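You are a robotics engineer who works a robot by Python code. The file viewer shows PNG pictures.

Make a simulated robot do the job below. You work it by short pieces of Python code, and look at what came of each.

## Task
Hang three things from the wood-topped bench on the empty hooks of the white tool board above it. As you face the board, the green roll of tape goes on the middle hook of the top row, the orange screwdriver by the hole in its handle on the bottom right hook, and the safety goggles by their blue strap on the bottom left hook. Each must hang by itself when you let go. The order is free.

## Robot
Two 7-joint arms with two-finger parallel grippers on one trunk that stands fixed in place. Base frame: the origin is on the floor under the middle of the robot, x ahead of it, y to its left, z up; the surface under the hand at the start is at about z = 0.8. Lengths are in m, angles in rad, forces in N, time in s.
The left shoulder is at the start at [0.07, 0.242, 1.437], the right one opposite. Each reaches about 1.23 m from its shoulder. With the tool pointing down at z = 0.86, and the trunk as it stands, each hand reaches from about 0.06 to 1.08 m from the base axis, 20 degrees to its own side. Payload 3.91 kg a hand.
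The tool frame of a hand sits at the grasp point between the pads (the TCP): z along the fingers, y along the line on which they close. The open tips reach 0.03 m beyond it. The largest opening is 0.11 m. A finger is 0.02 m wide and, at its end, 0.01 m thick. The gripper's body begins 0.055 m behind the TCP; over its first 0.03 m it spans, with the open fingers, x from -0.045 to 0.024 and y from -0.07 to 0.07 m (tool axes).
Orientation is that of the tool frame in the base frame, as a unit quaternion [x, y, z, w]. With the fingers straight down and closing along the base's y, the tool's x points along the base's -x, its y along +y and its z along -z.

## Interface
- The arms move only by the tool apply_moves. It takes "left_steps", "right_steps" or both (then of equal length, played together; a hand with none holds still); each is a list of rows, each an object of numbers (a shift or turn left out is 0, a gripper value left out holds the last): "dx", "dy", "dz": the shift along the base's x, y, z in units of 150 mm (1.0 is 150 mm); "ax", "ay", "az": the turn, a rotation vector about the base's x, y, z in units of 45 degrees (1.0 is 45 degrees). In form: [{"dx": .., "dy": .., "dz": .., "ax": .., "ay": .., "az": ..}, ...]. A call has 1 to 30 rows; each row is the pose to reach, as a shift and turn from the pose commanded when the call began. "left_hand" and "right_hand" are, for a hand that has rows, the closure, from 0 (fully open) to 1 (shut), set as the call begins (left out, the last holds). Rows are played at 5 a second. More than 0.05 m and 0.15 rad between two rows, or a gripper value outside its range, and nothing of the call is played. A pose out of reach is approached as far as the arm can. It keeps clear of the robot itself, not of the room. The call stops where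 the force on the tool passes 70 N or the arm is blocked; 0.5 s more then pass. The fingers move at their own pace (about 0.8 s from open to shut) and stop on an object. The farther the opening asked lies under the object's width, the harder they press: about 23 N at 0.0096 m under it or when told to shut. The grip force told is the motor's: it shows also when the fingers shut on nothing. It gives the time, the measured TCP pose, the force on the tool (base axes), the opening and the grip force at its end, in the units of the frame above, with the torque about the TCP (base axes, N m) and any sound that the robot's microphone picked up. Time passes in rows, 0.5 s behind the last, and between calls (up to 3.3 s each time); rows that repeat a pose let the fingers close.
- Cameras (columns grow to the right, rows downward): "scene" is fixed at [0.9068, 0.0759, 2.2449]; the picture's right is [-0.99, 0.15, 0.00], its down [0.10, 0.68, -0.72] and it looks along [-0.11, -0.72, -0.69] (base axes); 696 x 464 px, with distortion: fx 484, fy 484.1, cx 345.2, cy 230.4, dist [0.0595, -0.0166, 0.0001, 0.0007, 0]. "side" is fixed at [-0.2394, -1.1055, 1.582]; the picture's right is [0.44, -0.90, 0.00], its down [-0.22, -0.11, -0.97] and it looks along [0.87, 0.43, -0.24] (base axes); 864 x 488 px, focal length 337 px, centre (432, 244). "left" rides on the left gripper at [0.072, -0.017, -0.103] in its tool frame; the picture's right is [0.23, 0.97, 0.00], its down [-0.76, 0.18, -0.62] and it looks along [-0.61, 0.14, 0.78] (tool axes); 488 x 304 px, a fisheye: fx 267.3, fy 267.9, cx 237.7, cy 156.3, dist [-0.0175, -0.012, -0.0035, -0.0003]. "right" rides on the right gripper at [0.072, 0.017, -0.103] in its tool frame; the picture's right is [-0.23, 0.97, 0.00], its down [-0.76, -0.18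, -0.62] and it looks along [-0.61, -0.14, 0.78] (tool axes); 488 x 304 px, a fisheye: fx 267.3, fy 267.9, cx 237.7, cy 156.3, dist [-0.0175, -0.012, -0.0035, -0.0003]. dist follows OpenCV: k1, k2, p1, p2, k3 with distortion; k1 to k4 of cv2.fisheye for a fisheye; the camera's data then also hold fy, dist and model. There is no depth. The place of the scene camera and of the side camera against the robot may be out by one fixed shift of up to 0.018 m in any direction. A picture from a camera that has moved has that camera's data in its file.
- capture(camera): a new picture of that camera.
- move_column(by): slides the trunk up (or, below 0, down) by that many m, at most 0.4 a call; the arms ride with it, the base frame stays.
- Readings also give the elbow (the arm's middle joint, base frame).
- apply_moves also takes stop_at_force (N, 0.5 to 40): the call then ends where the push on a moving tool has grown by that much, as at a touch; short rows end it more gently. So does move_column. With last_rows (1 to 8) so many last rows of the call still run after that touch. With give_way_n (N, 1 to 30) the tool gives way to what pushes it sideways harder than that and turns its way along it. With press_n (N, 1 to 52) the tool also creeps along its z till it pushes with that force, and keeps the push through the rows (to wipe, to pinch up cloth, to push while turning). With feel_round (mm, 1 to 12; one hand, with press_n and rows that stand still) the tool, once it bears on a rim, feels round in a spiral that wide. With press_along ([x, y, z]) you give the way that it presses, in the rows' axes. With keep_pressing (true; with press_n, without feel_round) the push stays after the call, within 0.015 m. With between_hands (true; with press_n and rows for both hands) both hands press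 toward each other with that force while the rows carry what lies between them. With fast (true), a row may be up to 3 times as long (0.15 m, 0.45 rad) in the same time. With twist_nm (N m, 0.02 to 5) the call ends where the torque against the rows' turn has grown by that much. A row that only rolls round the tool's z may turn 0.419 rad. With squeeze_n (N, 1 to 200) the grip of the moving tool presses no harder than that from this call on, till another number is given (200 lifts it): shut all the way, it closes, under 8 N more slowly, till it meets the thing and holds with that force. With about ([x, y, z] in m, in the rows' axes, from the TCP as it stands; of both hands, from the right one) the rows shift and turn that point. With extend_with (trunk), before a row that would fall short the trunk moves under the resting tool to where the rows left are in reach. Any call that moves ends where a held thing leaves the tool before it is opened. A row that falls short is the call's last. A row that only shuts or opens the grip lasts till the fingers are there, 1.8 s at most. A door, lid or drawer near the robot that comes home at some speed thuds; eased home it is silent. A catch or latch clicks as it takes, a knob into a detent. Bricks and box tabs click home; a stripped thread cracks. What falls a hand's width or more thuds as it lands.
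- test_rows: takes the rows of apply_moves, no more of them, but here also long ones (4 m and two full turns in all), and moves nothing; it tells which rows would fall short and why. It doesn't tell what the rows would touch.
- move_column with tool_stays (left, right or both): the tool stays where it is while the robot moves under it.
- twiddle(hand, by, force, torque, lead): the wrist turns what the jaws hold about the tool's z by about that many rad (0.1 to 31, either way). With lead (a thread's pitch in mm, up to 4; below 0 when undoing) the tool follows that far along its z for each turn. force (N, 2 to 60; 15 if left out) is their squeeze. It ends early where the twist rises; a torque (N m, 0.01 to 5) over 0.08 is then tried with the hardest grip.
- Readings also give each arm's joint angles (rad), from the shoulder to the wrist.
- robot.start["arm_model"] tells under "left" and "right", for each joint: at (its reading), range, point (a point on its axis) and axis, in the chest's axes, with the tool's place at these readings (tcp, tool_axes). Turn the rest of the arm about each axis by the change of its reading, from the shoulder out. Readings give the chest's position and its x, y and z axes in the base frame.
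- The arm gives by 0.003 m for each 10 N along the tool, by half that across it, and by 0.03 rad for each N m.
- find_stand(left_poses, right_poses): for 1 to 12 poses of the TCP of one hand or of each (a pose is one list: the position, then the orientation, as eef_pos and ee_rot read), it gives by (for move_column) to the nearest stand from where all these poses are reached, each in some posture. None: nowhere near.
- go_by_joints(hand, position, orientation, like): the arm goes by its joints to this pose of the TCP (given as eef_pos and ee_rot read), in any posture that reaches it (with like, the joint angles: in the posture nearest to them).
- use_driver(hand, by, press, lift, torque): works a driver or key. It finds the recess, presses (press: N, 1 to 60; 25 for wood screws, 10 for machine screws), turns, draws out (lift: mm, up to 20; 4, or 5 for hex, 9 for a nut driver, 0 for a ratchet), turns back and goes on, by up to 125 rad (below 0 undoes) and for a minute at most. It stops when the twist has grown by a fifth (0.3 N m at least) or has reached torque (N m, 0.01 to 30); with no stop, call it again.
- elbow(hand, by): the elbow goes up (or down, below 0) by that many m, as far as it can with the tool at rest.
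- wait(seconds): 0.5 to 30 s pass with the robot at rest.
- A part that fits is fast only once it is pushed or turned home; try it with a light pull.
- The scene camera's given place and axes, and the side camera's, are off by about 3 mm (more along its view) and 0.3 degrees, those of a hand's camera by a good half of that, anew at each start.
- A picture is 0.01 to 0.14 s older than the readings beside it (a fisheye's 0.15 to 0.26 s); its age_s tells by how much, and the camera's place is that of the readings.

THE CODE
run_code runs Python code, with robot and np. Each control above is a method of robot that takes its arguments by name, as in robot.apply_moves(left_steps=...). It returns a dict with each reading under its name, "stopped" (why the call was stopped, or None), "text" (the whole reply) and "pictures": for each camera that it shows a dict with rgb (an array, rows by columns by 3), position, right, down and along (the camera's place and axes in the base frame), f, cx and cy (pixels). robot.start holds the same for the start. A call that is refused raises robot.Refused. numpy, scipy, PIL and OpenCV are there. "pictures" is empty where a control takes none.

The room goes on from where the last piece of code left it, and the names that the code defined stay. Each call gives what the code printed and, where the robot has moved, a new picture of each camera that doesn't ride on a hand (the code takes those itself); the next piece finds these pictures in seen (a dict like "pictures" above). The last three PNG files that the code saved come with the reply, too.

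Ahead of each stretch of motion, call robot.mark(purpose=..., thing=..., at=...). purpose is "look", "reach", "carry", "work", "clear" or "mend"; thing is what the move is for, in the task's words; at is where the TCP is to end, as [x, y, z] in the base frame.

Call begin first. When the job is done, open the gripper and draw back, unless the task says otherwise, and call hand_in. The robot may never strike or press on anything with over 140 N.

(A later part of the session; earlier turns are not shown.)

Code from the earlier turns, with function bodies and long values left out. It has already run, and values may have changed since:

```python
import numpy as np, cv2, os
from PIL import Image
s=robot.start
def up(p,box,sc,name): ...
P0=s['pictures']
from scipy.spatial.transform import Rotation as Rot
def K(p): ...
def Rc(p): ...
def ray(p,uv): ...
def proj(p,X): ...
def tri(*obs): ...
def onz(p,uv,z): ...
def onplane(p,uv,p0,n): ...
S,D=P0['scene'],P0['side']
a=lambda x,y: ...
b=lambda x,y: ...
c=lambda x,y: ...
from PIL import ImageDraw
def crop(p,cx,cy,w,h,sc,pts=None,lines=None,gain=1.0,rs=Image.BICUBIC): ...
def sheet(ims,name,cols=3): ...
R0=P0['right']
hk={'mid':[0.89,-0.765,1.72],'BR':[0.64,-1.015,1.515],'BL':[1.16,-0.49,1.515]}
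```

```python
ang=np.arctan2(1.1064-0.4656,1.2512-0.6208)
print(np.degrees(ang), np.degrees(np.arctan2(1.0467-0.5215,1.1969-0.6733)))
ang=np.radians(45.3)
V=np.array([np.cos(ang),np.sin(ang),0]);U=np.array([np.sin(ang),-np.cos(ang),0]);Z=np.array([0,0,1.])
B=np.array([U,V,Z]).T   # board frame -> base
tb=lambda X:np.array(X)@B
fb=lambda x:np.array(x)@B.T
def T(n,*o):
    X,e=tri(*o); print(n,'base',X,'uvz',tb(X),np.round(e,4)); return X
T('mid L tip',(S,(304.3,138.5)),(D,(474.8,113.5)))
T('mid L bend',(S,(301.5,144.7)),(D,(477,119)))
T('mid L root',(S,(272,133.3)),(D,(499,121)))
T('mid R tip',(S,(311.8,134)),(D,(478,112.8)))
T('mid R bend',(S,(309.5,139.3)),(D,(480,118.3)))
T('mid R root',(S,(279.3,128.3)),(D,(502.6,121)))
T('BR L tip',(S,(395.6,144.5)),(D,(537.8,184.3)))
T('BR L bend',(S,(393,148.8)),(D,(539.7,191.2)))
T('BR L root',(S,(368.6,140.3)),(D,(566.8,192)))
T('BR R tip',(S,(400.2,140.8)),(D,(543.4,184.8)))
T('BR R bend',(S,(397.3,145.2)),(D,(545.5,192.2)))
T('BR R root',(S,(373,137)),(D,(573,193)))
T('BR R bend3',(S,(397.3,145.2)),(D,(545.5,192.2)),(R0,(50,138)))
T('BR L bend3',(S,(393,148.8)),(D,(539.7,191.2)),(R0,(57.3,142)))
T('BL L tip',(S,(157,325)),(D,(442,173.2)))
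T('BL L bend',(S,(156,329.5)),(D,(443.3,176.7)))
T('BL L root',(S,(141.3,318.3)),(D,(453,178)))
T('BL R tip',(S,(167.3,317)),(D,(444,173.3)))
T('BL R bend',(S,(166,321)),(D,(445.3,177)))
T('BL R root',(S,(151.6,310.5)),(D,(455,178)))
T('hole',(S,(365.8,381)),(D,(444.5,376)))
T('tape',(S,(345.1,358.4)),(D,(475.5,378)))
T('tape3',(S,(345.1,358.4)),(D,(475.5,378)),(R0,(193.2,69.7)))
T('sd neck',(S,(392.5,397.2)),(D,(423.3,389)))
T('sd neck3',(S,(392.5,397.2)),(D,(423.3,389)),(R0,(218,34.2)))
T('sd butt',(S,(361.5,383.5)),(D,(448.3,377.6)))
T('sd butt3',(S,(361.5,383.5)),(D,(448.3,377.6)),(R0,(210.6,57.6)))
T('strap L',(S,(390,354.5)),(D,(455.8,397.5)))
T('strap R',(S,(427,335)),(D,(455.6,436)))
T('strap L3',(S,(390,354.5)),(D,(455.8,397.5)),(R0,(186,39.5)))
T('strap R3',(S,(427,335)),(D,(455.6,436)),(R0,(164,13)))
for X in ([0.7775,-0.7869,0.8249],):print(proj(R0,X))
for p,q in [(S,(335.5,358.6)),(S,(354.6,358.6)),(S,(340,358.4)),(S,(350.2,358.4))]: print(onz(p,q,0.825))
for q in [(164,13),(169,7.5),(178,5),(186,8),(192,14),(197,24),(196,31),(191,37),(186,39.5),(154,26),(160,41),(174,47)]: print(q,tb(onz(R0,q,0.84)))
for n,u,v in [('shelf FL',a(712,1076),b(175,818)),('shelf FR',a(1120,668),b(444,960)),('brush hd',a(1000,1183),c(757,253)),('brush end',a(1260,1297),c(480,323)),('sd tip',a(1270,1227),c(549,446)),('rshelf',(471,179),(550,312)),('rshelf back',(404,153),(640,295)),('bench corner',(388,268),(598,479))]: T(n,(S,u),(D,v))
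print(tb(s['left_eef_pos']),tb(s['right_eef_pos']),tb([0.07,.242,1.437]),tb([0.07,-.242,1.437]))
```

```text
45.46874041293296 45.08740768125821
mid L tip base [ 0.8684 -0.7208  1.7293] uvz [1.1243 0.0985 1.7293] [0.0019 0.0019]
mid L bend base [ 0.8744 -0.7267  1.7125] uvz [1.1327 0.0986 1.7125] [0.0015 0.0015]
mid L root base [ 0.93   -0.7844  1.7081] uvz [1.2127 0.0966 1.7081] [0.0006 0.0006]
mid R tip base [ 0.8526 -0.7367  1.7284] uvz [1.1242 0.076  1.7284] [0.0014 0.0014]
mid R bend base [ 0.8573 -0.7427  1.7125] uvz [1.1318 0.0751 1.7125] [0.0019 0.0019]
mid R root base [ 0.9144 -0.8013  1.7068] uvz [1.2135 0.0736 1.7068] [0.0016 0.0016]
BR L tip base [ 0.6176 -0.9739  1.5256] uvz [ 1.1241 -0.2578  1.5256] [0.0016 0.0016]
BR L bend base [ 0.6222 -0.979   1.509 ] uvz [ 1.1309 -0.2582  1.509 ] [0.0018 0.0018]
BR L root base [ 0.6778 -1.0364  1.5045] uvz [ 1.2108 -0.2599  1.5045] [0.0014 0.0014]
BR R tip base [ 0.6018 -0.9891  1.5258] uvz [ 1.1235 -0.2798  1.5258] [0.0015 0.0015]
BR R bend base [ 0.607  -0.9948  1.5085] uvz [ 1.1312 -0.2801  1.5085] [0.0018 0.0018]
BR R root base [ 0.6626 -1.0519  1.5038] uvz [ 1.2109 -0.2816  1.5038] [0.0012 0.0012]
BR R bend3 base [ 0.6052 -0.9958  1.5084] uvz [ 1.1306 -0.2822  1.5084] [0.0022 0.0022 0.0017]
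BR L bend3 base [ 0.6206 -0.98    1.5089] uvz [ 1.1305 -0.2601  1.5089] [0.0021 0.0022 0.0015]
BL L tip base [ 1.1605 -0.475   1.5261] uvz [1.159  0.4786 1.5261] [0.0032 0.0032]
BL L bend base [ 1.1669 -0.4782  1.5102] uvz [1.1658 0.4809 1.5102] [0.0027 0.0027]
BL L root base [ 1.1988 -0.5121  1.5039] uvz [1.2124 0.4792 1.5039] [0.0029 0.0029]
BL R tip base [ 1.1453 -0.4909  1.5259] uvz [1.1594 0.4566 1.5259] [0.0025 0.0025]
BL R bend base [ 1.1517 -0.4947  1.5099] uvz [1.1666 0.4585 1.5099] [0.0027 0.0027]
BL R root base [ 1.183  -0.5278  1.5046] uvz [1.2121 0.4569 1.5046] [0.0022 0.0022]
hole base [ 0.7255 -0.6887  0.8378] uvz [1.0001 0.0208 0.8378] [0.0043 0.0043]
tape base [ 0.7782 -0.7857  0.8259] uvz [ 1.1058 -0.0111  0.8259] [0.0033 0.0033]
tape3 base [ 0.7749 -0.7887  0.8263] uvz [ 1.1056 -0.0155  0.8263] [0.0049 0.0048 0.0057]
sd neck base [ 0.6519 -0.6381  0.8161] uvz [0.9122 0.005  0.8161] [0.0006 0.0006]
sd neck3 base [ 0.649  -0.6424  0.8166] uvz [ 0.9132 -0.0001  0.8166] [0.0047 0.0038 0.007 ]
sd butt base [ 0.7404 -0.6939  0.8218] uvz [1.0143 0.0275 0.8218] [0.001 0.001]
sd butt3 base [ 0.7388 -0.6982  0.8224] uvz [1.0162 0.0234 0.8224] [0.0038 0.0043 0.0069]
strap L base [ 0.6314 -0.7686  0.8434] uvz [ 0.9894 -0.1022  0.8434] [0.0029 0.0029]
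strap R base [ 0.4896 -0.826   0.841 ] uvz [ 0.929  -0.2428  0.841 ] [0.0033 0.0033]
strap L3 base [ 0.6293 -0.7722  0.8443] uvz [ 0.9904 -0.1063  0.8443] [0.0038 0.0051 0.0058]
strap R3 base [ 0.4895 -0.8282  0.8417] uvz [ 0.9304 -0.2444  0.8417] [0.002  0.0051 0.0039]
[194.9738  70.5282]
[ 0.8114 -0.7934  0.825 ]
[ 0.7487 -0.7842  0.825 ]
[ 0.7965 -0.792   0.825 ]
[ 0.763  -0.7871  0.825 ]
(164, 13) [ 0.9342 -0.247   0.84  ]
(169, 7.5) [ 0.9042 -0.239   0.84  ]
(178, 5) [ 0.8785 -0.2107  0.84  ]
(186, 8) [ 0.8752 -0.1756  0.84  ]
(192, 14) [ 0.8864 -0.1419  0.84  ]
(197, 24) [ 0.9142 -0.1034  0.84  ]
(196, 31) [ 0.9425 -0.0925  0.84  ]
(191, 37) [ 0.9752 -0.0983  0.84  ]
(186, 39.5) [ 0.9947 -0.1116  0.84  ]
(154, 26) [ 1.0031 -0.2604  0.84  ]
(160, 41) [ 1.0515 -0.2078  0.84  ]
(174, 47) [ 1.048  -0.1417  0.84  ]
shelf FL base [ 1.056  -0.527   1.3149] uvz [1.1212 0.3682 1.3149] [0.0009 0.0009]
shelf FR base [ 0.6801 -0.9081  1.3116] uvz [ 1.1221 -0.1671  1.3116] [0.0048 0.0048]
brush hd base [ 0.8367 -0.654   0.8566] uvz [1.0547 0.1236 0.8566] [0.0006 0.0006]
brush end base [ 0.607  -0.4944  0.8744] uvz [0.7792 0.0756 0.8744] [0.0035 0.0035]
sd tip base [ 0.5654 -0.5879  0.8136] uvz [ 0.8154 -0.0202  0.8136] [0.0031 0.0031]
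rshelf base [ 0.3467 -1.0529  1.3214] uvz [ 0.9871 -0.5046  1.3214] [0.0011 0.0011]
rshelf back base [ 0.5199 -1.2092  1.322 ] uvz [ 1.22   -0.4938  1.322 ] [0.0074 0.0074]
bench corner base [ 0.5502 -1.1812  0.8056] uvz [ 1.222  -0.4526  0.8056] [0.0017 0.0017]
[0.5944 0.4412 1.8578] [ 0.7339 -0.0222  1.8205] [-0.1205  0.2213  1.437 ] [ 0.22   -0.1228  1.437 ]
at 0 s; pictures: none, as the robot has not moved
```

```python
from scipy.optimize import least_squares
AM=s['arm_model']['right']
q0=np.array(AM['at']);QR=np.array(AM['range']);PT=np.array(AM['point']);AX=np.array(AM['axis']);AX/=np.linalg.norm(AX,axis=1)[:,None]
CH=[np.array(s['chest position']),np.array(s['chest axes']).T]
def fk(q,full=False):
    R=np.eye(3);t=np.zeros(3);pts=[]
    for i in range(7):
        pts.append(R@PT[i]+t)
        Ri=Rot.from_rotvec(AX[i]*(q[i]-q0[i])).as_matrix()
        t=t+R@(PT[i]-Ri@PT[i]);R=R@Ri
    p=CH[0]+CH[1]@(R@np.array(AM['tcp'])+t);Rt=CH[1]@R@np.array(AM['tool_axes']).T
    if full: return p,Rt,np.array([CH[0]+CH[1]@x for x in pts])
    return p,Rt
print(fk(q0,True),s['right_eef_pos'],s['right_elbow'])
def ori(psi,pitch):
    # tool down with x at azimuth psi in board frame, then pitched up toward the board by pitch (deg); base frame matrix
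    ps=np.radians(psi);x=np.array([np.cos(ps),np.sin(ps),0]);z=np.array([0,0,-1.]);y=np.cross(z,x)
    return B@Rot.from_rotvec([0,-np.radians(pitch),0]).as_matrix()@np.array([x,y,z]).T
def ik(p,R,like,w=0.003):
    like=np.array(like,float)
    def f(q):
        pp,RR=fk(q); return np.r_[(pp-p),0.3*Rot.from_matrix(RR@R.T).as_rotvec(),w*(q-like)]
    r=least_squares(f,np.clip(like,QR[:,0]+.021,QR[:,1]-.021),bounds=(QR[:,0]+.02,QR[:,1]-.02))
    return r.x,np.linalg.norm(r.fun[:6])
def family(p,R,n=60):
    rng=np.random.default_rng(0);out=[]
    for i in range(n):
        q,e=ik(p,R,rng.uniform(QR[:,0],QR[:,1]),1e-4)
        if e<1e-3 and all(np.abs(q-o).max()>0.35 for o in out): out.append(q)
    out.sort(key=lambda q:(q[5]>0,fk(q,True)[2][3][2]))
    return out
for n,p,R in [('gog',[1.02,-0.2,0.85],ori(246,0)),('goghang',[1.17,0.468,1.39],ori(90,90)),('sd',[0.965,0.015,0.835],ori(13,0)),('sdh1',[1.08,-0.26,1.54],ori(0,25)),('sdh2',[1.15,-0.26,1.47],ori(0,90))]:
    print(n)
    for q in family(fb(p),R,40): print('  ',np.round(q,2),'elbow',np.round(tb(fk(q,True)[2][3]),2))
up(S,(470,0,696,200),5,'a.png');up(D,(250,0,400,110),7,'b.png')
```

```text
(array([ 0.4912, -0.5243,  1.8281]), array([[-1.    ,  0.0002,  0.0066],
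       [ 0.0003,  1.    , -0.0034],
       [-0.0066, -0.0034, -1.    ]]), array([[ 0.0684, -0.1557,  1.4375],
       [ 0.0684, -0.2423,  1.4374],
       [ 0.0519, -0.362 ,  1.5457],
       [ 0.0466, -0.6326,  1.813 ],
       [ 0.187 , -0.616 ,  1.896 ],
       [ 0.4901, -0.5237,  2.018 ],
       [ 0.4904, -0.5239,  1.9631]])) [0.5061, -0.532, 1.8205] [0.0495, -0.6333, 1.8116]
gog
   [ 0.07  0.85  0.16  1.21  0.82 -1.52 -0.74] elbow [ 0.55 -0.37  1.09]
   [ 0.41  1.29 -0.88  1.21  1.47 -1.06 -0.53] elbow [ 0.65 -0.42  1.29]
   [ 1.37  0.32  2.19  1.21 -1.57 -0.99 -1.97] elbow [0.71 0.08 1.31]
   [ 0.96  1.34 -1.64  1.21  1.69 -0.91 -0.53] elbow [ 0.68 -0.4   1.34]
   [ 1.59  0.53  2.55  1.21 -2.08 -0.69 -1.86] elbow [ 0.75 -0.01  1.42]
   [ 0.19  0.6   0.49  1.21 -2.72  1.69  2.17] elbow [ 0.53 -0.27  1.02]
   [0.99 0.18 1.68 1.21 2.11 1.39 1.29] elbow [0.63 0.09 1.15]
   [ 0.07  1.06 -0.16  1.21 -2.03  1.33  2.53] elbow [ 0.59 -0.42  1.17]
   [ 0.77  1.34 -1.38  1.21 -1.53  0.96  2.61] elbow [ 0.67 -0.41  1.33]
   [ 1.59  1.23 -2.55  1.21 -1.1   0.7   2.52] elbow [ 0.71 -0.34  1.41]
   [1.59 0.53 2.55 1.21 1.06 0.69 1.28] elbow [ 0.75 -0.01  1.42]
goghang
   [ 1.08  0.13  0.    0.92 -1.04 -0.8   2.52] elbow [0.62 0.17 1.22]
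   [ 1.14  0.35 -0.51  0.92 -0.69 -0.98  2.73] elbow [0.68 0.09 1.25]
   [ 1.32 -0.27  1.09  0.92 -2.09 -0.28  2.51] elbow [0.51 0.32 1.32]
   [ 1.32  0.52 -1.09  0.92 -0.32 -1.11  2.98] elbow [0.72 0.04 1.33]
   [ 1.57 -0.32  1.68  0.92  2.62 -0.2  -2.68] elbow [0.5  0.34 1.43]
   [ 1.63  0.55 -1.82  0.92  0.11 -1.14 -2.98] elbow [0.74 0.04 1.46]
   [ 1.77 -0.24  2.19  0.92  1.75 -0.39 -2.23] elbow [0.52 0.32 1.52]
   [ 1.08  0.13  0.    0.92  2.1   0.79 -0.62] elbow [0.62 0.17 1.22]
   [ 1.12  0.32 -0.43  0.92  2.41  0.96 -0.45] elbow [0.67 0.1  1.24]
   [ 1.29 -0.25  0.99  0.92  1.2   0.32 -0.69] elbow [0.51 0.31 1.31]
   [ 1.33  0.52 -1.12  0.92  2.84  1.11 -0.14] elbow [0.73 0.04 1.34]
   [ 1.62 -0.31  1.79  0.92 -0.79  0.23  0.64] elbow [0.5  0.34 1.45]
   [ 1.76  0.5  -2.15  0.92 -2.84  1.11  0.3 ] elbow [0.73 0.05 1.51]
sd
   [ 0.59  0.    0.97  1.33 -0.48 -1.68  2.75] elbow [0.47 0.08 1.  ]
   [ 0.27  0.84 -0.27  1.33  0.87 -1.48 -2.59] elbow [ 0.59 -0.31  1.09]
   [ 1.01 -0.12  1.61  1.33 -1.05 -1.35  2.41] elbow [0.53 0.22 1.15]
   [ 0.57  1.09 -0.93  1.33  1.23 -1.2  -2.43] elbow [ 0.67 -0.34  1.22]
   [ 1.26 -0.07  1.96  1.33 -1.33 -1.11  2.31] elbow [0.58 0.24 1.26]
   [ 0.83  1.15 -1.34  1.33  1.38 -1.07 -2.39] elbow [ 0.69 -0.33  1.27]
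   [ 0.75 -0.08  1.22  1.33  2.42  1.57 -0.55] elbow [0.48 0.15 1.05]
   [ 0.25  0.76 -0.14  1.33 -2.38  1.55  0.49] elbow [ 0.57 -0.29  1.06]
   [ 1.25 -0.07  1.96  1.33  1.81  1.11 -0.83] elbow [0.58 0.24 1.26]
   [ 0.99  1.15 -1.57  1.33 -1.69  1.    0.77] elbow [ 0.71 -0.32  1.3 ]
   [ 1.59  1.   -2.55  1.33 -1.23  0.66  0.72] elbow [ 0.75 -0.22  1.41]
   [ 1.59  0.21  2.55  1.33  1.2   0.64 -0.79] elbow [0.69 0.15 1.42]
sdh1
   [ 1.42  0.45  0.87  1.42 -0.88 -1.99  2.43] elbow [0.74 0.02 1.39]
   [ 1.12  1.54 -0.55  1.42  1.21 -1.76 -2.62] elbow [ 0.63 -0.48  1.45]
   [-0.88  1.59  1.41  1.42  1.24 -1.73 -2.61] elbow [ 0.63 -0.48  1.46]
   [-0.    1.6   0.51  1.42  1.27 -1.71 -2.6 ] elbow [ 0.62 -0.48  1.47]
   [ 0.34  1.73 -0.    1.42  1.43 -1.57 -2.57] elbow [ 0.6  -0.5   1.53]
   [ 1.81  0.25  1.27  1.42 -1.42 -1.58  2.24] elbow [0.69 0.11 1.57]
   [ 0.75  1.33  0.08  1.42 -2.22  1.96  0.41] elbow [ 0.67 -0.42  1.37]
   [ 1.52  0.38  0.97  1.42  2.1   1.89 -0.79] elbow [0.73 0.06 1.44]
   [ 2.53  1.55 -2.    1.42 -1.9   1.73  0.53] elbow [ 0.63 -0.48  1.46]
   [-0.41  1.59  0.93  1.42 -1.89  1.72  0.54] elbow [ 0.62 -0.48  1.47]
   [ 0.    1.6   0.5   1.42 -1.87  1.71  0.54] elbow [ 0.62 -0.48  1.47]
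   [ 1.9   0.23  1.35  1.42  1.62  1.49 -0.91] elbow [0.68 0.11 1.61]
   [ 0.17  2.1  -0.31  1.42 -1.25  1.17  0.54] elbow [ 0.54 -0.47  1.7 ]
   [ 2.27  0.22  1.73  1.42  1.16  1.1  -0.84] elbow [0.61 0.05 1.77]
   [-0.1   2.46 -0.61  1.42 -0.61  0.82  0.24] elbow [ 0.52 -0.33  1.84]
sdh2
   [ 0.57  0.63  0.78  1.67  0.22 -0.94  2.98] elbow [ 0.63 -0.19  1.1 ]
   [ 0.35  0.81  0.69  1.67  0.24 -0.88 -2.98] elbow [ 0.61 -0.31  1.11]
   [ 1.05  0.31  1.1   1.67  0.11 -1.04  2.29] elbow [0.67 0.05 1.2 ]
   [-0.42  1.27  0.78  1.67  0.17 -0.74 -2.13] elbow [ 0.57 -0.52  1.3 ]
   [ 1.33  0.21  1.32  1.67  0.03 -1.06  1.94] elbow [0.68 0.13 1.32]
   [ 1.88  1.76 -1.75  1.67  0.1  -0.7  -1.76] elbow [ 0.56 -0.55  1.41]
   [ 1.14  1.77 -1.17  1.67  0.05 -0.69 -1.52] elbow [ 0.55 -0.55  1.48]
   [ 2.17  0.28  1.98  1.67 -0.19 -0.98  0.89] elbow [0.65 0.05 1.71]
   [-0.15  2.29 -0.67  1.67 -0.2  -0.76 -0.38] elbow [ 0.57 -0.37  1.77]
   [ 2.95  0.82  2.46  1.67 -0.21 -0.77 -0.3 ] elbow [ 0.58 -0.35  1.78]
at 0 s; pictures: a.png, b.png
```

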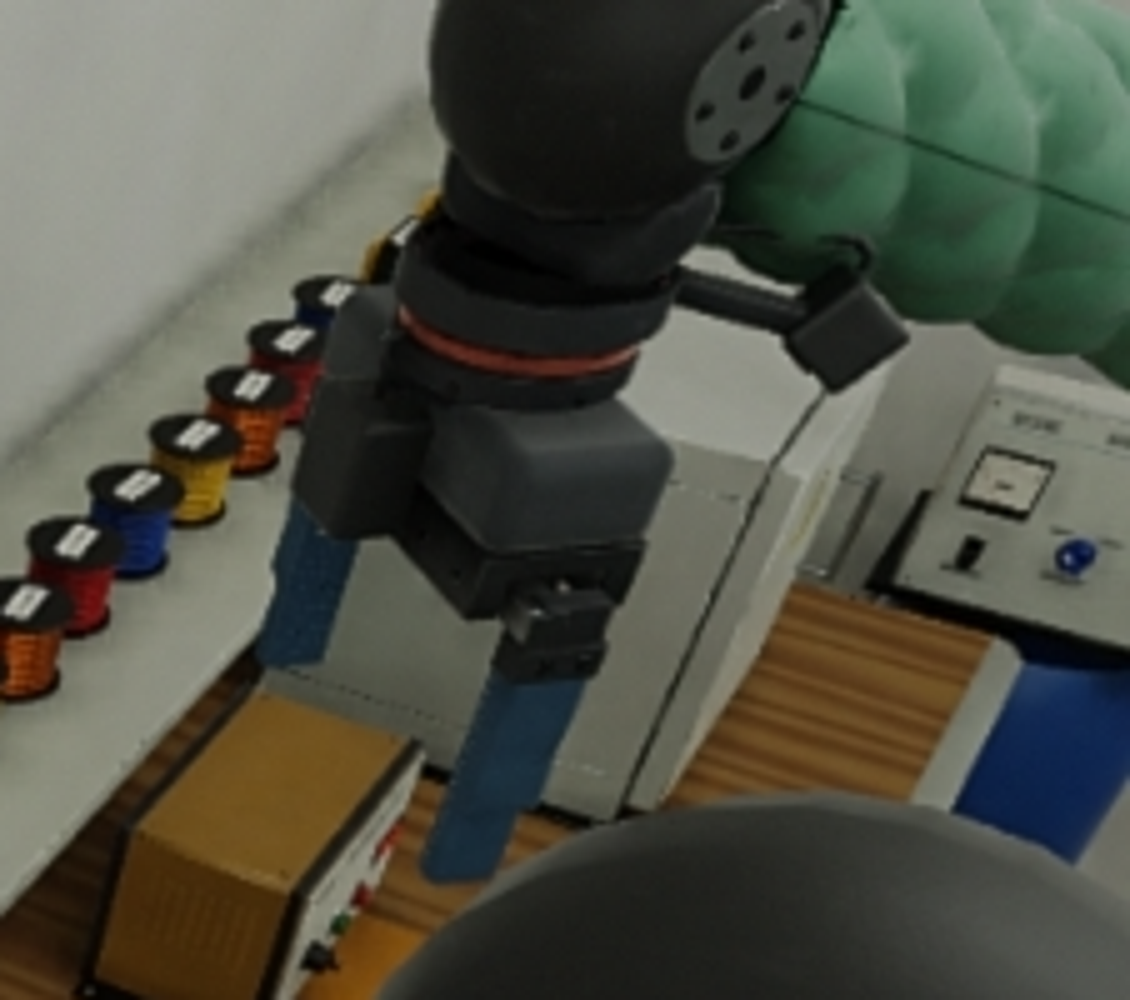

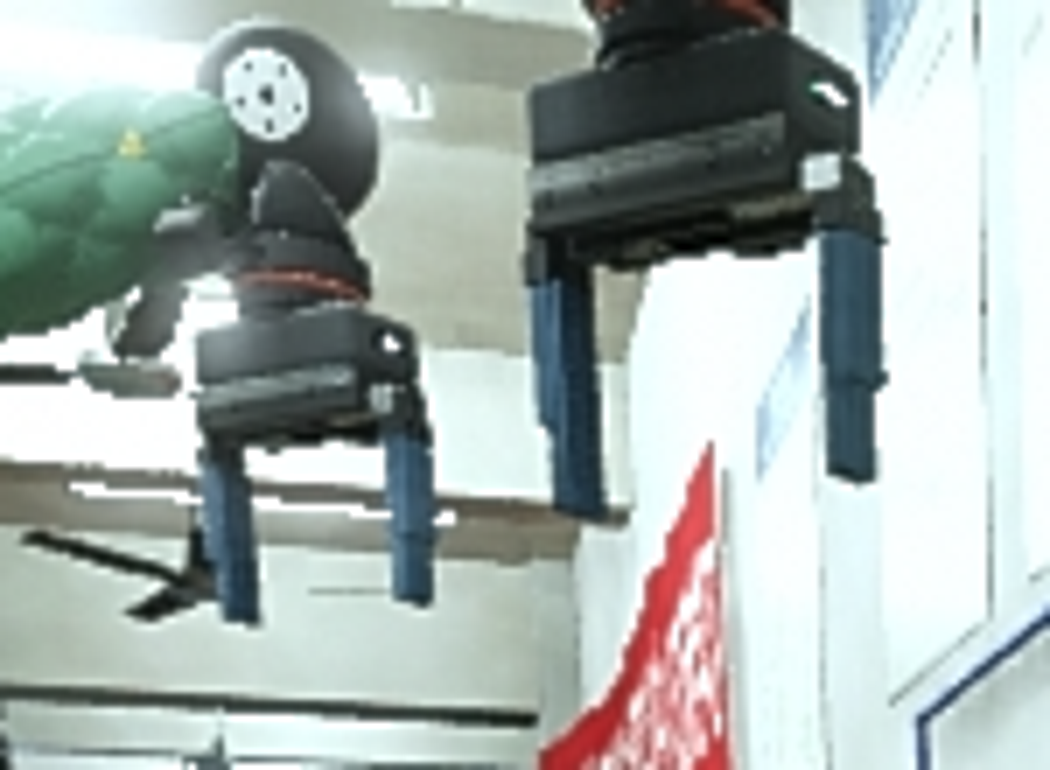

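```python
from scipy.interpolate import CubicSpline, PchipInterpolator
from scipy.spatial.transform import RotationSpline, Slerp
class St: pass
st=St(); st.p=np.array(s['right_eef_pos']); st.R=Rot.from_quat(s['right_ee_rot']).as_matrix(); st.r=s
def meas(r=None):
    r=r or st.r; return np.array(r['right_eef_pos']),Rot.from_quat(r['right_ee_rot']).as_matrix()
def torows(poses):
    rows=[]
    for p,R in poses:
        d=(p-st.p)/0.15; w=Rot.from_matrix(R@st.R.T).as_rotvec()/(np.pi/4)
        rows.append(dict(dx=float(d[0]),dy=float(d[1]),dz=float(d[2]),ax=float(w[0]),ay=float(w[1]),az=float(w[2])))
    return rows
def path(wps,step=0.042,rstep=0.125,nmin=3,start=None):
    W=[start or (st.p,st.R)]+list(wps)
    ps=np.array([w[0] for w in W]);Rs=Rot.from_matrix(np.array([w[1] for w in W]))
    d=[max(np.linalg.norm(ps[i+1]-ps[i])/step,(Rs[i+1]*Rs[i].inv()).magnitude()/rstep,1e-3) for i in range(len(W)-1)]
    t=np.r_[0,np.cumsum(d)]
    cs=PchipInterpolator(t,tb(ps)); rs=Slerp(t,Rs)
    tt=np.linspace(0,t[-1],600);pp=fb(cs(tt));rr=rs(tt)
    dl=np.maximum(np.linalg.norm(np.diff(pp,axis=0),axis=1)/step,(rr[1:]*rr[:-1].inv()).magnitude()/rstep)+1e-9
    L=np.r_[0,np.cumsum(dl)]
    n=max(nmin,int(np.ceil(L[-1]+2)))
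    v=np.array([min(1,(i+1)/3,(n-i)/3) for i in range(n)]);sv=np.cumsum(v)/v.sum()*L[-1]
    ts=np.clip(np.interp(sv,L,tt),0,t[-1])
    return [(fb(cs(x)),rs(x).as_matrix()) for x in ts]
def test(poses):
    r=robot.test_rows(right_steps=torows(poses)); print(len(poses),'rows:',r['text'])
def show(r):
    p,R=meas(r)
    print('t',r['t'],'stopped',r['stopped'],'uvz',tb(p),'err mm',np.round(tb(p-st.p)*1000,1),'rot err',np.round(tb(Rot.from_matrix(R@st.R.T).as_rotvec()),4))
    print('  F',np.round(tb(r['right_ft_force']),2),'T',np.round(tb(r['right_torque']),3),'w',r['right_width'],'g',r['right_grasp_force'],'q',r['right_joint angles'],'elbow',np.round(tb(r['right_elbow']),2),'chest',r.get('chest position'))
    known=('t:','left_','right_eef','right_ee_rot','right_ft_force:','right_torque','right_width','right_grasp','right_joint','right_elbow','trunk','chest')
    for l in r['text'].split('\n'):
        if not l.startswith(known): print('  >',l)
def play(poses,**kw):
    r=robot.apply_moves(right_steps=torows(poses),**kw); st.r=r
    if r['stopped']: st.p,st.R=meas(r)
    else: st.p,st.R=poses[-1]
    show(r); return r
def cap(c='right'): return robot.capture(camera=c)['pictures'][c]
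W1=(fb([1.0,-0.012,0.98]),ori(270,0))
pl=path([(fb([0.86,-0.017,1.3]),ori(255,0)),W1])
test(pl)
print(np.array([tb(p) for p,R in pl]))
```

```text
24 rows: every row is in reach
[[ 0.7358 -0.0221  1.8072]
 [ 0.7397 -0.0219  1.7806]
 [ 0.7462 -0.0216  1.7409]
 [ 0.7535 -0.0213  1.7013]
 [ 0.7614 -0.0209  1.6618]
 [ 0.7699 -0.0206  1.6224]
 [ 0.7791 -0.0202  1.5832]
 [ 0.7888 -0.0198  1.5441]
 [ 0.799  -0.0194  1.5052]
 [ 0.8097 -0.019   1.4663]
 [ 0.8208 -0.0185  1.4276]
 [ 0.8322 -0.0181  1.389 ]
 [ 0.844  -0.0176  1.3505]
 [ 0.8561 -0.0171  1.3121]
 [ 0.8687 -0.0167  1.2739]
 [ 0.8824 -0.0162  1.236 ]
 [ 0.897  -0.0156  1.1985]
 [ 0.9126 -0.0151  1.1613]
 [ 0.9289 -0.0145  1.1245]
 [ 0.9459 -0.0139  1.088 ]
 [ 0.9635 -0.0133  1.0518]
 [ 0.9815 -0.0126  1.0158]
 [ 0.9938 -0.0122  0.9919]
 [ 1.     -0.012   0.98  ]]
at 0 s; pictures: scene, side
```

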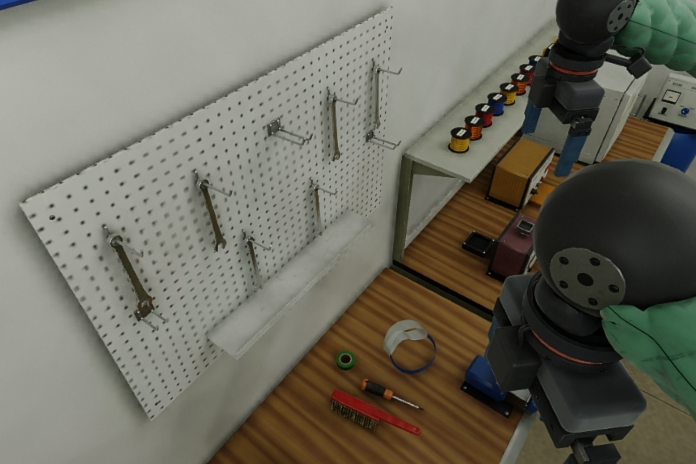

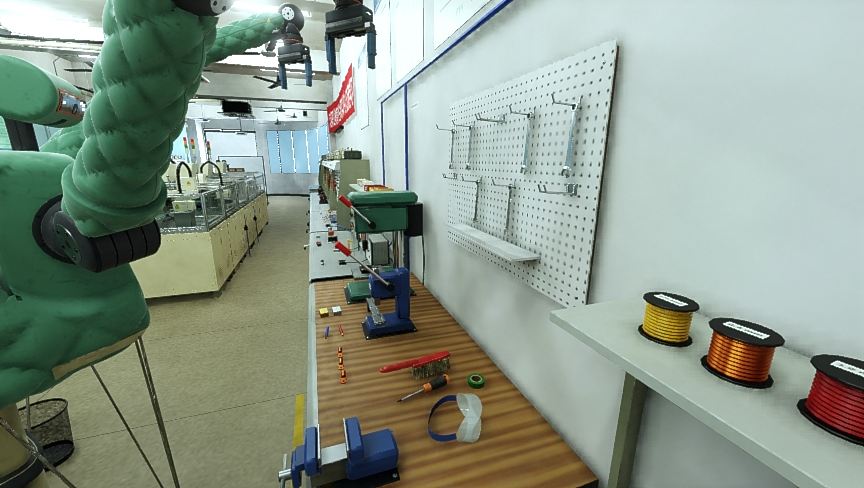

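```python
W1=(fb([1.05,-0.012,0.96]),ori(270,0))
pl=path([(fb([0.87,-0.017,1.3]),ori(255,0)),W1])
robot.mark(purpose='reach',thing='green roll of tape',at=[float(x) for x in fb([1.106,-0.013,0.838])])
r=play(pl,right_hand=0.2)
H1=cap(); up(H1,(0,0,488,304),3,'a.png')
```

```text
t 5.5 stopped None uvz [ 1.0412 -0.0139  0.9741] err mm [-8.8 -1.9 14.1] rot err [-0.0015 -0.0037 -0.0129]
  F [-0.28 -0.28  0.2 ] T [ 0.042 -0.057  0.   ] w 0.0879 g 0.1 q [-1.121, 2.335, -0.007, 1.36, 2.573, -0.595, -1.052] elbow [ 0.75 -0.15  1.57] chest [0.0155, -0.0039, 1.4352]
  > right hand out of reach, approached as far as the arm can: row 24 (row 24: joint 1 at its end (1 is at the shoulder); short by 0.004 m and 0.0 rad)
  > right joints allow a turn about the tool's z of: [4.189, -1.92]
at 5 s; pictures: scene, side, a.png
```

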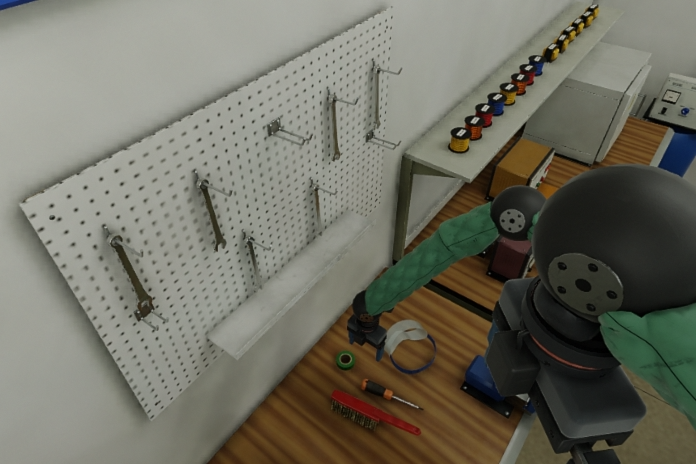

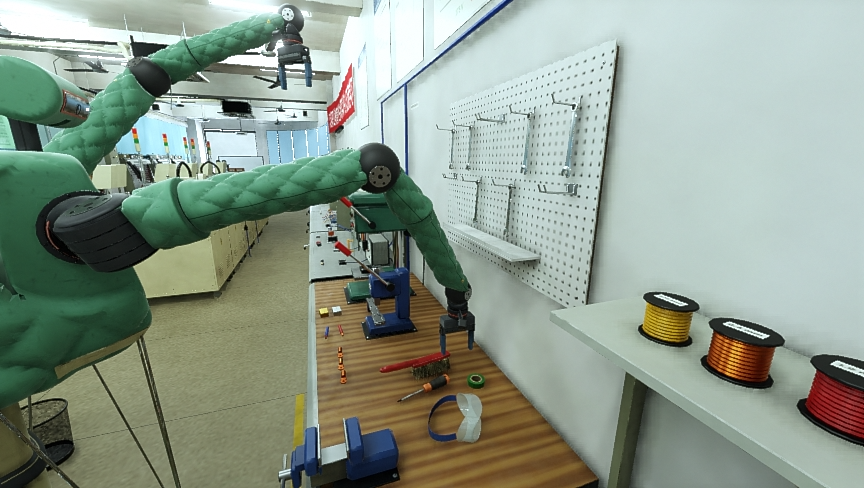

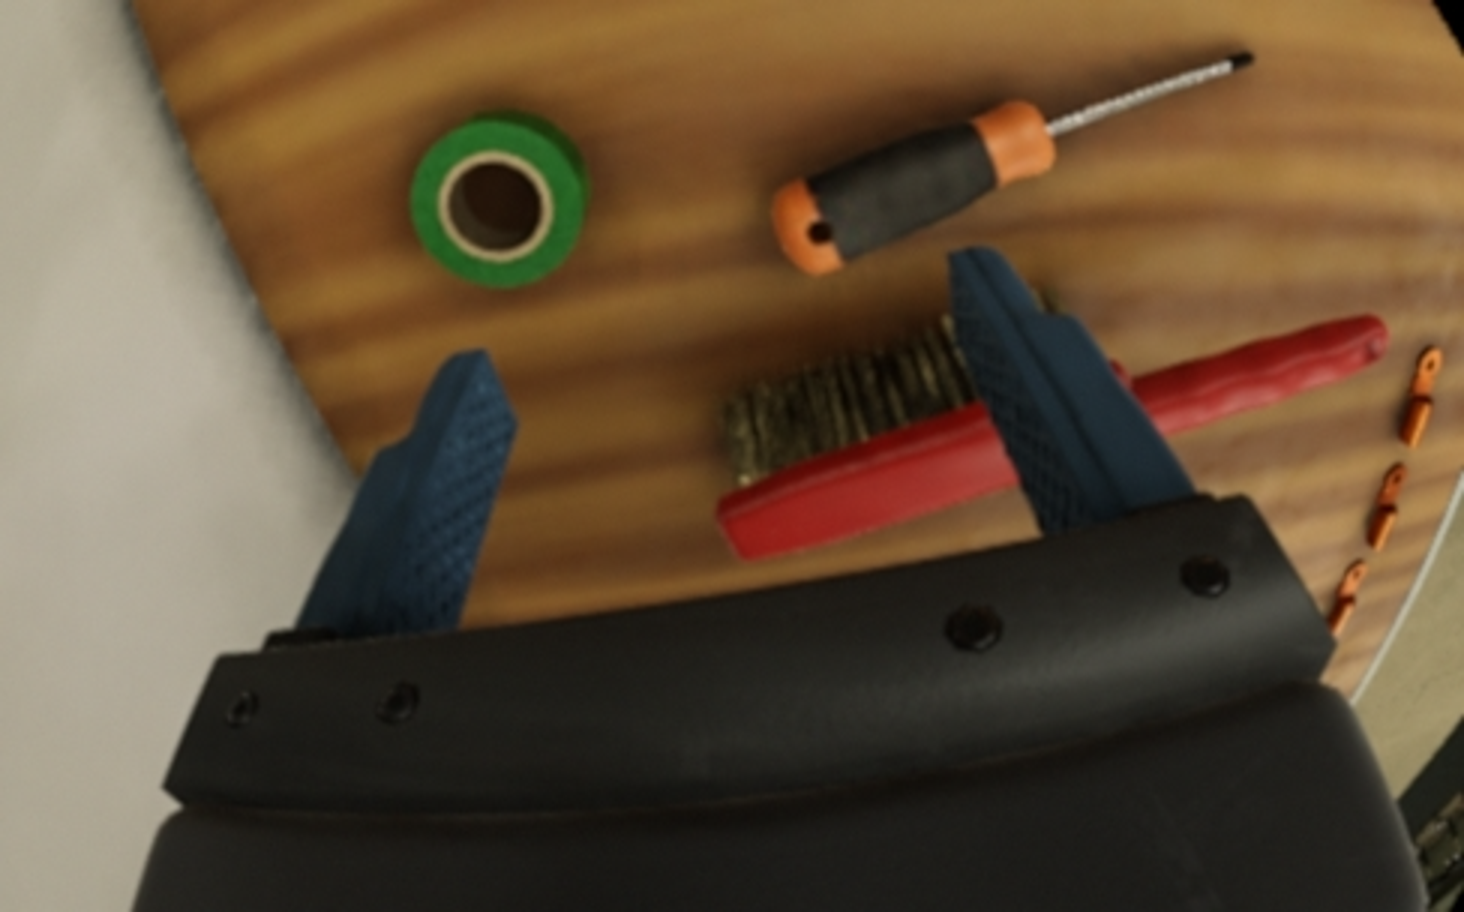

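```python
def capr(c='right'):
    r=robot.capture(camera=c); p=r['pictures'][c]
    return r,p
r,H1b=capr(); print(r['text']); print(tb(H1['position']),tb(H1b['position']),H1['age_s'])
sheet([crop(H1b,166,67,76,76,8),crop(H1b,282,72,60,60,10,gain=1.3)],'a.png',2)
test(path([(fb([1.10,-0.013,0.89]),ori(270,0)),(fb([1.106,-0.013,0.838]),ori(270,0))]))
```

```text
taken
[ 1.0218 -0.086   1.0777] [ 1.0218 -0.086   1.0777] 0.231
6 rows: right hand would fall short: row 1, 2, 3, 4, 5, 6 (row 1: joint 1 at its end (1 is at the shoulder); short by 0.011 m and 0.0 rad; another posture of the arm reaches the last pose; with extend_with the robot looks for a place from which the rows are in reach)
at 5 s; pictures: scene, side, a.png
```

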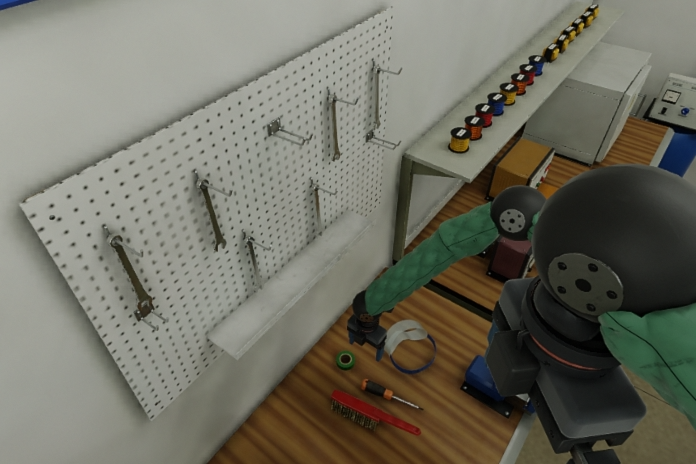

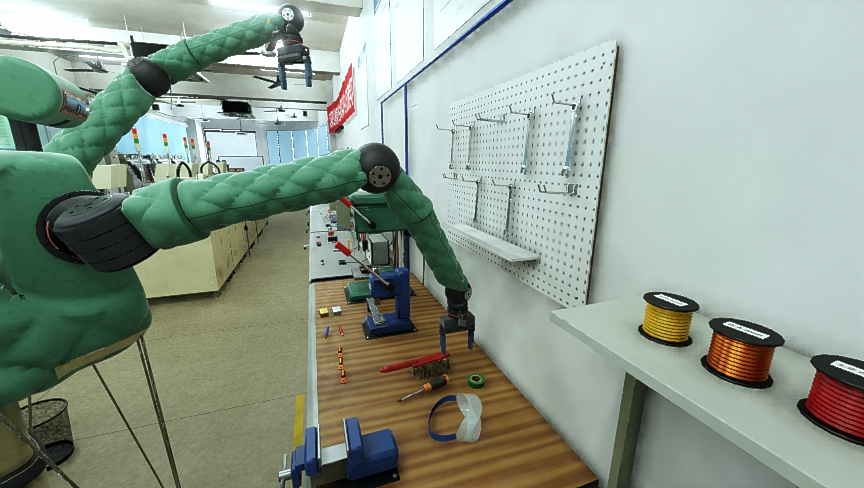

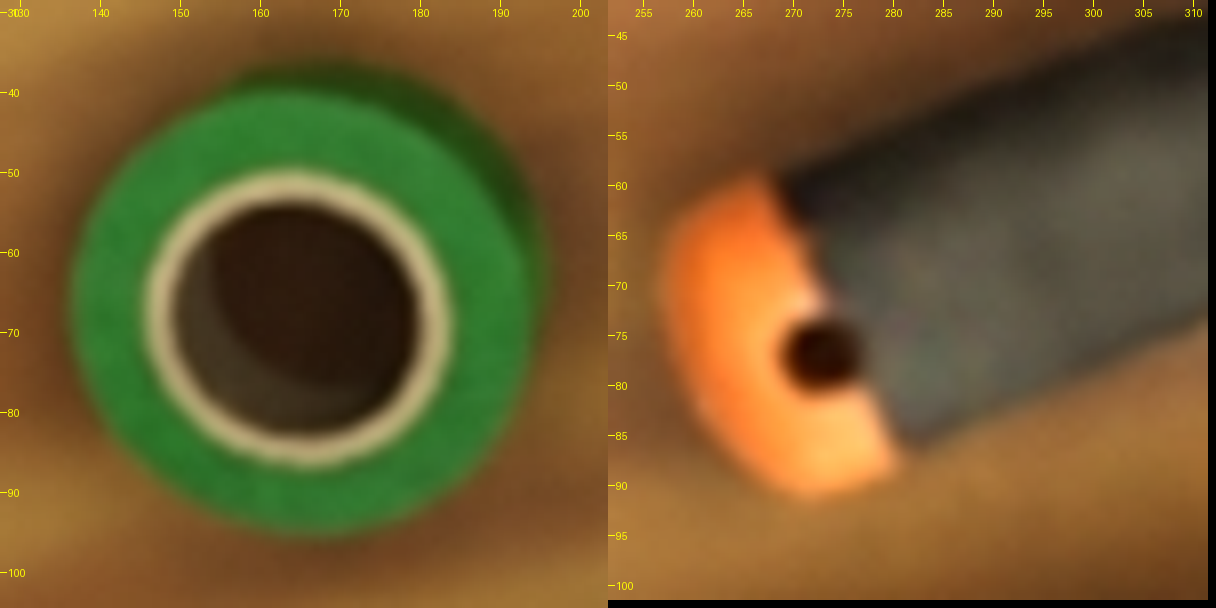

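```python
def jac(q):
    p,R=fk(q);J=np.zeros((6,7))
    for i in range(7):
        d=np.zeros(7);d[i]=1e-5;p2,R2=fk(q+d);J[:3,i]=(p2-p)/1e-5;J[3:,i]=Rot.from_matrix(R2@R.T).as_rotvec()/1e-5
    return p,R,J
def sim(q,poses):
    q=np.array(q,float);mm=9;em=0
    for p,R in poses:
        for it in range(5):
            pp,RR,J=jac(q);e=np.r_[p-pp,Rot.from_matrix(R@RR.T).as_rotvec()]
            q=np.clip(q+J.T@np.linalg.solve(J@J.T+1e-4*np.eye(6),e),QR[:,0]+.03,QR[:,1]-.03)
        m=np.minimum(q-QR[:,0],QR[:,1]-q);
        if m.min()<mm: mm=m.min();jm=m.argmin()+1
        em=max(em,np.linalg.norm(fk(q)[0]-p))
    return q,mm,jm,em
print(sim(q0,pl))
seq=[('tape',[1.106,-0.013,0.838],270,0),('up',[0.95,0.03,1.25],270,35),('tapeh1',[1.1,0.087,1.76],270,55),('tapeh2',[1.15,0.087,1.71],270,90),('back',[0.95,0.06,1.5],290,70),('sd',[0.965,0.015,0.835],373,0),('up',[0.95,-0.15,1.4],365,15),('sdh1',[1.08,-0.26,1.54],360,25),('sdh2',[1.15,-0.26,1.47],360,90),('back',[0.98,-0.24,1.35],330,65),('gog',[1.02,-0.2,0.85],246,0),('up',[0.95,0.1,1.25],170,45),('goghang',[1.17,0.468,1.39],90,90)]
ch0=CH[0].copy()
def runseq(q,dz):
    CH[0]=ch0+[0,0,dz]; cur=fk(q)
    for n,p,ps,pi in seq:
        w=(fb(p),ori(ps,pi)); q,mm,jm,em=sim(q,path([w],start=cur)); cur=w
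        print('  ',n,np.round(q,2),'margin %.2f j%d err %.3f'%(mm,jm,em),'elbow',np.round(tb(fk(q,True)[2][3]),2))
    CH[0]=ch0
qn=np.array(st.r['right_joint angles'])
for dz in (-0.25,-0.35):
    print(dz); runseq(qn,dz)
print('other branch')
qb,e=ik(fb([1.106,-0.013,0.92]),ori(270,0),[0.6,1.2,-1.0,1.0,1.5,-1.1,-0.9]);print(qb,e)
for t in np.linspace(0,1,7): print(tb(fk(qn+(qb-qn)*t)[0]))
runseq(qb,0)
```

```text
(array([-1.1219,  2.1835,  0.3034,  1.2724,  2.2371, -0.7424, -0.9033]), np.float64(0.030000000000000027), np.int64(1), np.float64(0.10230158040676866))
-0.25
   tape [-1.07  2.33  0.04  1.17  2.6  -0.84 -1.14] margin 0.04 j1 err 0.000 elbow [ 0.74 -0.16  1.34]
   up [-0.14  2.54 -0.2   1.87  1.85 -0.72 -0.35] margin 0.03 j2 err 0.032 elbow [ 0.51 -0.28  1.62]
   tapeh1 [-0.5   2.54  0.53  0.61  1.83 -1.27 -1.04] margin 0.03 j2 err 0.080 elbow [ 0.6  -0.16  1.57]
   tapeh2 [-0.37  2.5   0.31  1.08  1.08 -0.73 -0.3 ] margin 0.03 j2 err 0.058 elbow [ 0.58 -0.21  1.58]
   back [ 0.01  2.41  0.11  1.83  1.18 -1.03 -0.43] margin 0.07 j2 err 0.000 elbow [ 0.5  -0.36  1.59]
   sd [-0.89  2.08  0.24  1.61  1.95 -0.88 -2.4 ] margin 0.17 j2 err 0.000 elbow [ 0.71 -0.29  1.33]
   up [ 0.2   2.19 -0.08  1.57  2.   -1.5  -2.5 ] margin 0.30 j1 err 0.000 elbow [ 0.51 -0.46  1.5 ]
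   sdh1 [-0.05  2.24  0.07  0.99  2.01 -1.51 -2.82] margin 0.19 j7 err 0.000 elbow [ 0.55 -0.39  1.52]
   sdh2 [ 0.43  1.96 -0.3   1.52  0.57 -0.64 -1.84] margin 0.20 j7 err 0.000 elbow [ 0.54 -0.52  1.38]
   back [ 0.79  2.11 -0.65  1.95  1.03 -0.93 -1.49] margin 0.46 j2 err 0.000 elbow [ 0.44 -0.58  1.39]
   gog [ 0.6   1.56 -0.87  1.48  1.59 -1.3  -0.45] margin 0.47 j2 err 0.000 elbow [ 0.63 -0.48  1.17]
   up [ 1.13  1.16 -0.61  1.9   0.75 -1.88  1.24] margin 0.13 j6 err 0.000 elbow [ 0.72 -0.31  1.11]
   goghang [ 1.47  0.37 -0.65  0.81 -0.43 -1.06  2.54] margin 0.14 j6 err 0.000 elbow [0.71 0.11 1.17]
-0.35
   tape [-0.89  2.35 -0.04  1.22  2.59 -0.94 -1.13] margin 0.05 j1 err 0.000 elbow [ 0.72 -0.17  1.3 ]
   up [-0.07  2.54 -0.14  1.77  1.98 -0.88 -0.51] margin 0.03 j2 err 0.021 elbow [ 0.49 -0.3   1.53]
   tapeh1 [-0.48  2.54  0.61  0.52  1.77 -1.37 -1.1 ] margin 0.03 j2 err 0.301 elbow [ 0.59 -0.16  1.48]
   tapeh2 [-1.12  2.54  1.44  0.06  2.07 -1.93 -2.97] margin 0.03 j2 err 0.478 elbow [ 0.71 -0.02  1.29]
   back [-1.12 -0.37 -2.54  0.06 -2.83 -1.98  2.97] margin 0.03 j2 err 2.050 elbow [-0.26 -0.29  0.9 ]
   sd [-1.12 -0.37 -2.54  0.06 -2.83 -1.98  2.97] margin 0.03 j3 err 1.817 elbow [-0.26 -0.29  0.9 ]
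   up [-1.12 -0.37 -2.54  0.06 -2.83 -1.98  2.97] margin 0.03 j3 err 1.753 elbow [-0.26 -0.29  0.9 ]
   sdh1 [-1.12 -0.37 -2.54  0.06 -2.83 -1.98  2.97] margin 0.03 j3 err 1.914 elbow [-0.26 -0.29  0.9 ]
   sdh2 [-1.12 -0.37 -2.54  0.06 -2.83 -1.98  2.97] margin 0.03 j3 err 1.956 elbow [-0.26 -0.29  0.9 ]
   back [-1.12 -0.37 -2.54  0.06 -2.83 -1.98  2.97] margin 0.03 j3 err 1.945 elbow [-0.26 -0.29  0.9 ]
   gog [-1.12 -0.37 -2.54  0.06 -2.83 -1.98  2.97] margin 0.03 j3 err 1.756 elbow [-0.26 -0.29  0.9 ]
   up [-1.12 -0.37 -2.54  0.06 -2.83 -1.98  2.97] margin 0.03 j3 err 1.757 elbow [-0.26 -0.29  0.9 ]
   goghang [-1.12 -0.37 -2.54  0.06 -2.83 -1.98  2.97] margin 0.03 j3 err 2.111 elbow [-0.26 -0.29  0.9 ]
other branch
[ 0.8538  1.0433 -1.0403  0.9842  1.3448 -1.2938 -0.9121] 1.6106493952185996e-05
[ 1.0295 -0.0188  0.9855]
[ 1.1018 -0.1984  1.1001]
[ 1.0998 -0.3471  1.1142]
[ 1.0734 -0.4091  1.0449]
[ 1.0601 -0.3603  0.9491]
[ 1.0738 -0.2149  0.8916]
[ 1.106 -0.013  0.92 ]
   tape [ 0.82  0.95 -1.05  0.82  1.34 -1.2  -0.99] margin 0.73 j6 err 0.000 elbow [ 0.7  -0.24  1.22]
   up [ 0.95  1.44 -0.96  1.96  0.91 -1.42 -0.26] margin 0.55 j4 err 0.000 elbow [ 0.66 -0.44  1.4 ]
   tapeh1 [ 1.7   0.96 -0.84  1.31  0.57 -1.73 -0.92] margin 0.25 j6 err 0.000 elbow [ 0.75 -0.2   1.51]
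   tapeh2 [ 1.48  1.11 -0.9   1.48  0.16 -1.19 -0.64] margin 0.31 j6 err 0.000 elbow [ 0.74 -0.27  1.44]
   back [ 1.28  1.4  -0.98  2.07  0.47 -1.56 -0.66] margin 0.44 j4 err 0.000 elbow [ 0.68 -0.41  1.42]
   sd [ 0.88  1.15 -1.41  1.33  1.4  -1.05 -2.38] margin 0.43 j4 err 0.000 elbow [ 0.7  -0.32  1.28]
   up [ 1.29  1.67 -1.04  1.82  1.45 -1.65 -2.32] margin 0.36 j6 err 0.000 elbow [ 0.59 -0.52  1.46]
   sdh1 [ 1.42  1.55 -0.86  1.42  1.22 -1.75 -2.61] margin 0.26 j6 err 0.000 elbow [ 0.63 -0.48  1.46]
   sdh2 [ 1.33  1.76 -1.32  1.67  0.06 -0.69 -1.59] margin 0.30 j6 err 0.000 elbow [ 0.55 -0.55  1.46]
   back [ 1.34  1.95 -1.43  2.06  0.51 -0.92 -1.26] margin 0.45 j4 err 0.000 elbow [ 0.47 -0.6   1.48]
   gog [ 1.09  1.33 -1.81  1.21  1.73 -0.88 -0.54] margin 0.46 j4 err 0.000 elbow [ 0.68 -0.39  1.35]
   up [ 1.46  1.35 -1.55  1.97  0.73 -1.4   1.67] margin 0.55 j4 err 0.000 elbow [ 0.69 -0.38  1.42]
   goghang [ 1.36  0.53 -1.18  0.92 -0.26 -1.12  2.97] margin 0.03 j7 err 0.000 elbow [0.73 0.04 1.35]
at 5 s; pictures: none, as the robot has not moved
```

```python
for z in (0.82,0.826): print(tb(onz(H1,(164.4,68.4),z)), np.linalg.norm(onz(H1,(136,66),z)-onz(H1,(194,69),z)), np.linalg.norm(onz(H1,(148.8,67),z)-onz(H1,(180,69.5),z)))
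T('tape',(S,(345.1,358.4)),(D,(475.5,378)),(H1,(164.4,68.4)))
T('tape',(R0,(193.2,69.7)),(H1,(164.4,68.4)))
T('hole',(S,(365.8,381)),(D,(444.5,376)),(H1,(272.8,77)))
r=robot.move_column(by=-0.28,tool_stays='right'); st.r=r; st.p,st.R=meas(r); show(r)
tp=tb(onz(H1,(164.4,68.4),0.823))
pl=path([(fb([tp[0]-0.008,tp[1],0.915]),ori(270,0)),(fb([tp[0],tp[1],0.885]),ori(270,0))])
test(pl+[(fb([tp[0],tp[1],0.835]),ori(270,0))])
```

```text
[ 1.1184 -0.0166  0.82  ] 0.06294977274767802 0.033854547660367655
[ 1.1161 -0.0182  0.826 ] 0.0614841202972082 0.03306631605011467
tape base [ 0.7786 -0.7903  0.8256] uvz [ 1.1093 -0.0141  0.8256] [0.0015 0.0075 0.0079]
tape base [ 0.7733 -0.7946  0.8325] uvz [ 1.1086 -0.0209  0.8325] [0.0048 0.0048]
hole base [ 0.7279 -0.6934  0.834 ] uvz [1.0051 0.0191 0.834 ] [0.0012 0.0092 0.0086]
t 10.3 stopped None uvz [ 1.0416 -0.0153  0.9731] err mm [0. 0. 0.] rot err [0. 0. 0.]
  F [-0.07  1.06  0.1 ] T [ 0.014 -0.     0.   ] w 0.0879 g 0.1 q [-0.609, 2.396, -0.192, 1.491, 2.545, -0.892, -1.023] elbow [ 0.66 -0.21  1.46] chest [0.011, -0.0046, 1.1554]
6 rows: every row is in reach
at 10 s; pictures: scene, side
```

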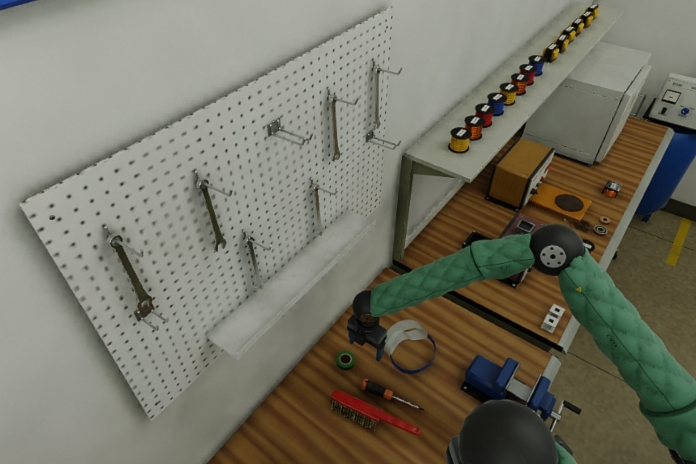

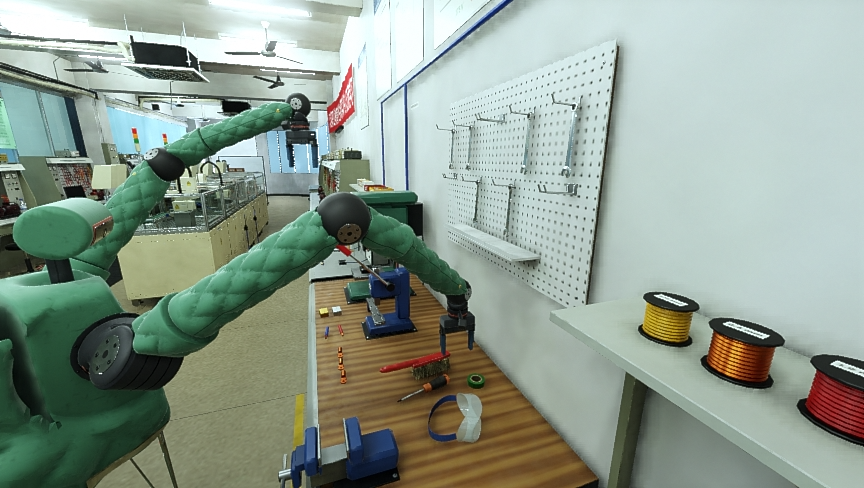

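```python
H1c=cap(); H1c['tcp']=meas()
r=play(pl)
def hcap():
    p=cap(); p['tcp']=meas(); return p
H2=hcap(); up(H2,(0,0,488,304),3,'a.png')
def camtool(p): 
    t,R=p['tcp']; return (p['position']-t)@R, R.T@Rc(p)
print(camtool(H1c),camtool(H2))
```

```text
t 12.4 stopped None uvz [ 1.1138 -0.0157  0.8887] err mm [-3.5  1.7  3.7] rot err [ 0.0029 -0.0034 -0.0003]
  F [-0.14  0.57  0.5 ] T [ 0.021 -0.021  0.   ] w 0.0879 g 0.1 q [-0.883, 2.25, 0.089, 1.237, 2.4, -0.97, -1.033] elbow [ 0.72 -0.22  1.34] chest [0.0113, -0.0051, 1.1549]
  > right joints allow a turn about the tool's z of: [4.189, -2.094]
(array([ 0.0723,  0.0177, -0.1041]), array([[-0.2262, -0.762 , -0.6068],
       [ 0.9741, -0.1761, -0.142 ],
       [ 0.0014, -0.6232,  0.7821]])) (array([ 0.0722,  0.0173, -0.1044]), array([[-0.2273, -0.7619, -0.6065],
       [ 0.9738, -0.1783, -0.1409],
       [-0.0008, -0.6227,  0.7825]]))
at 12 s; pictures: scene, side, a.png
```

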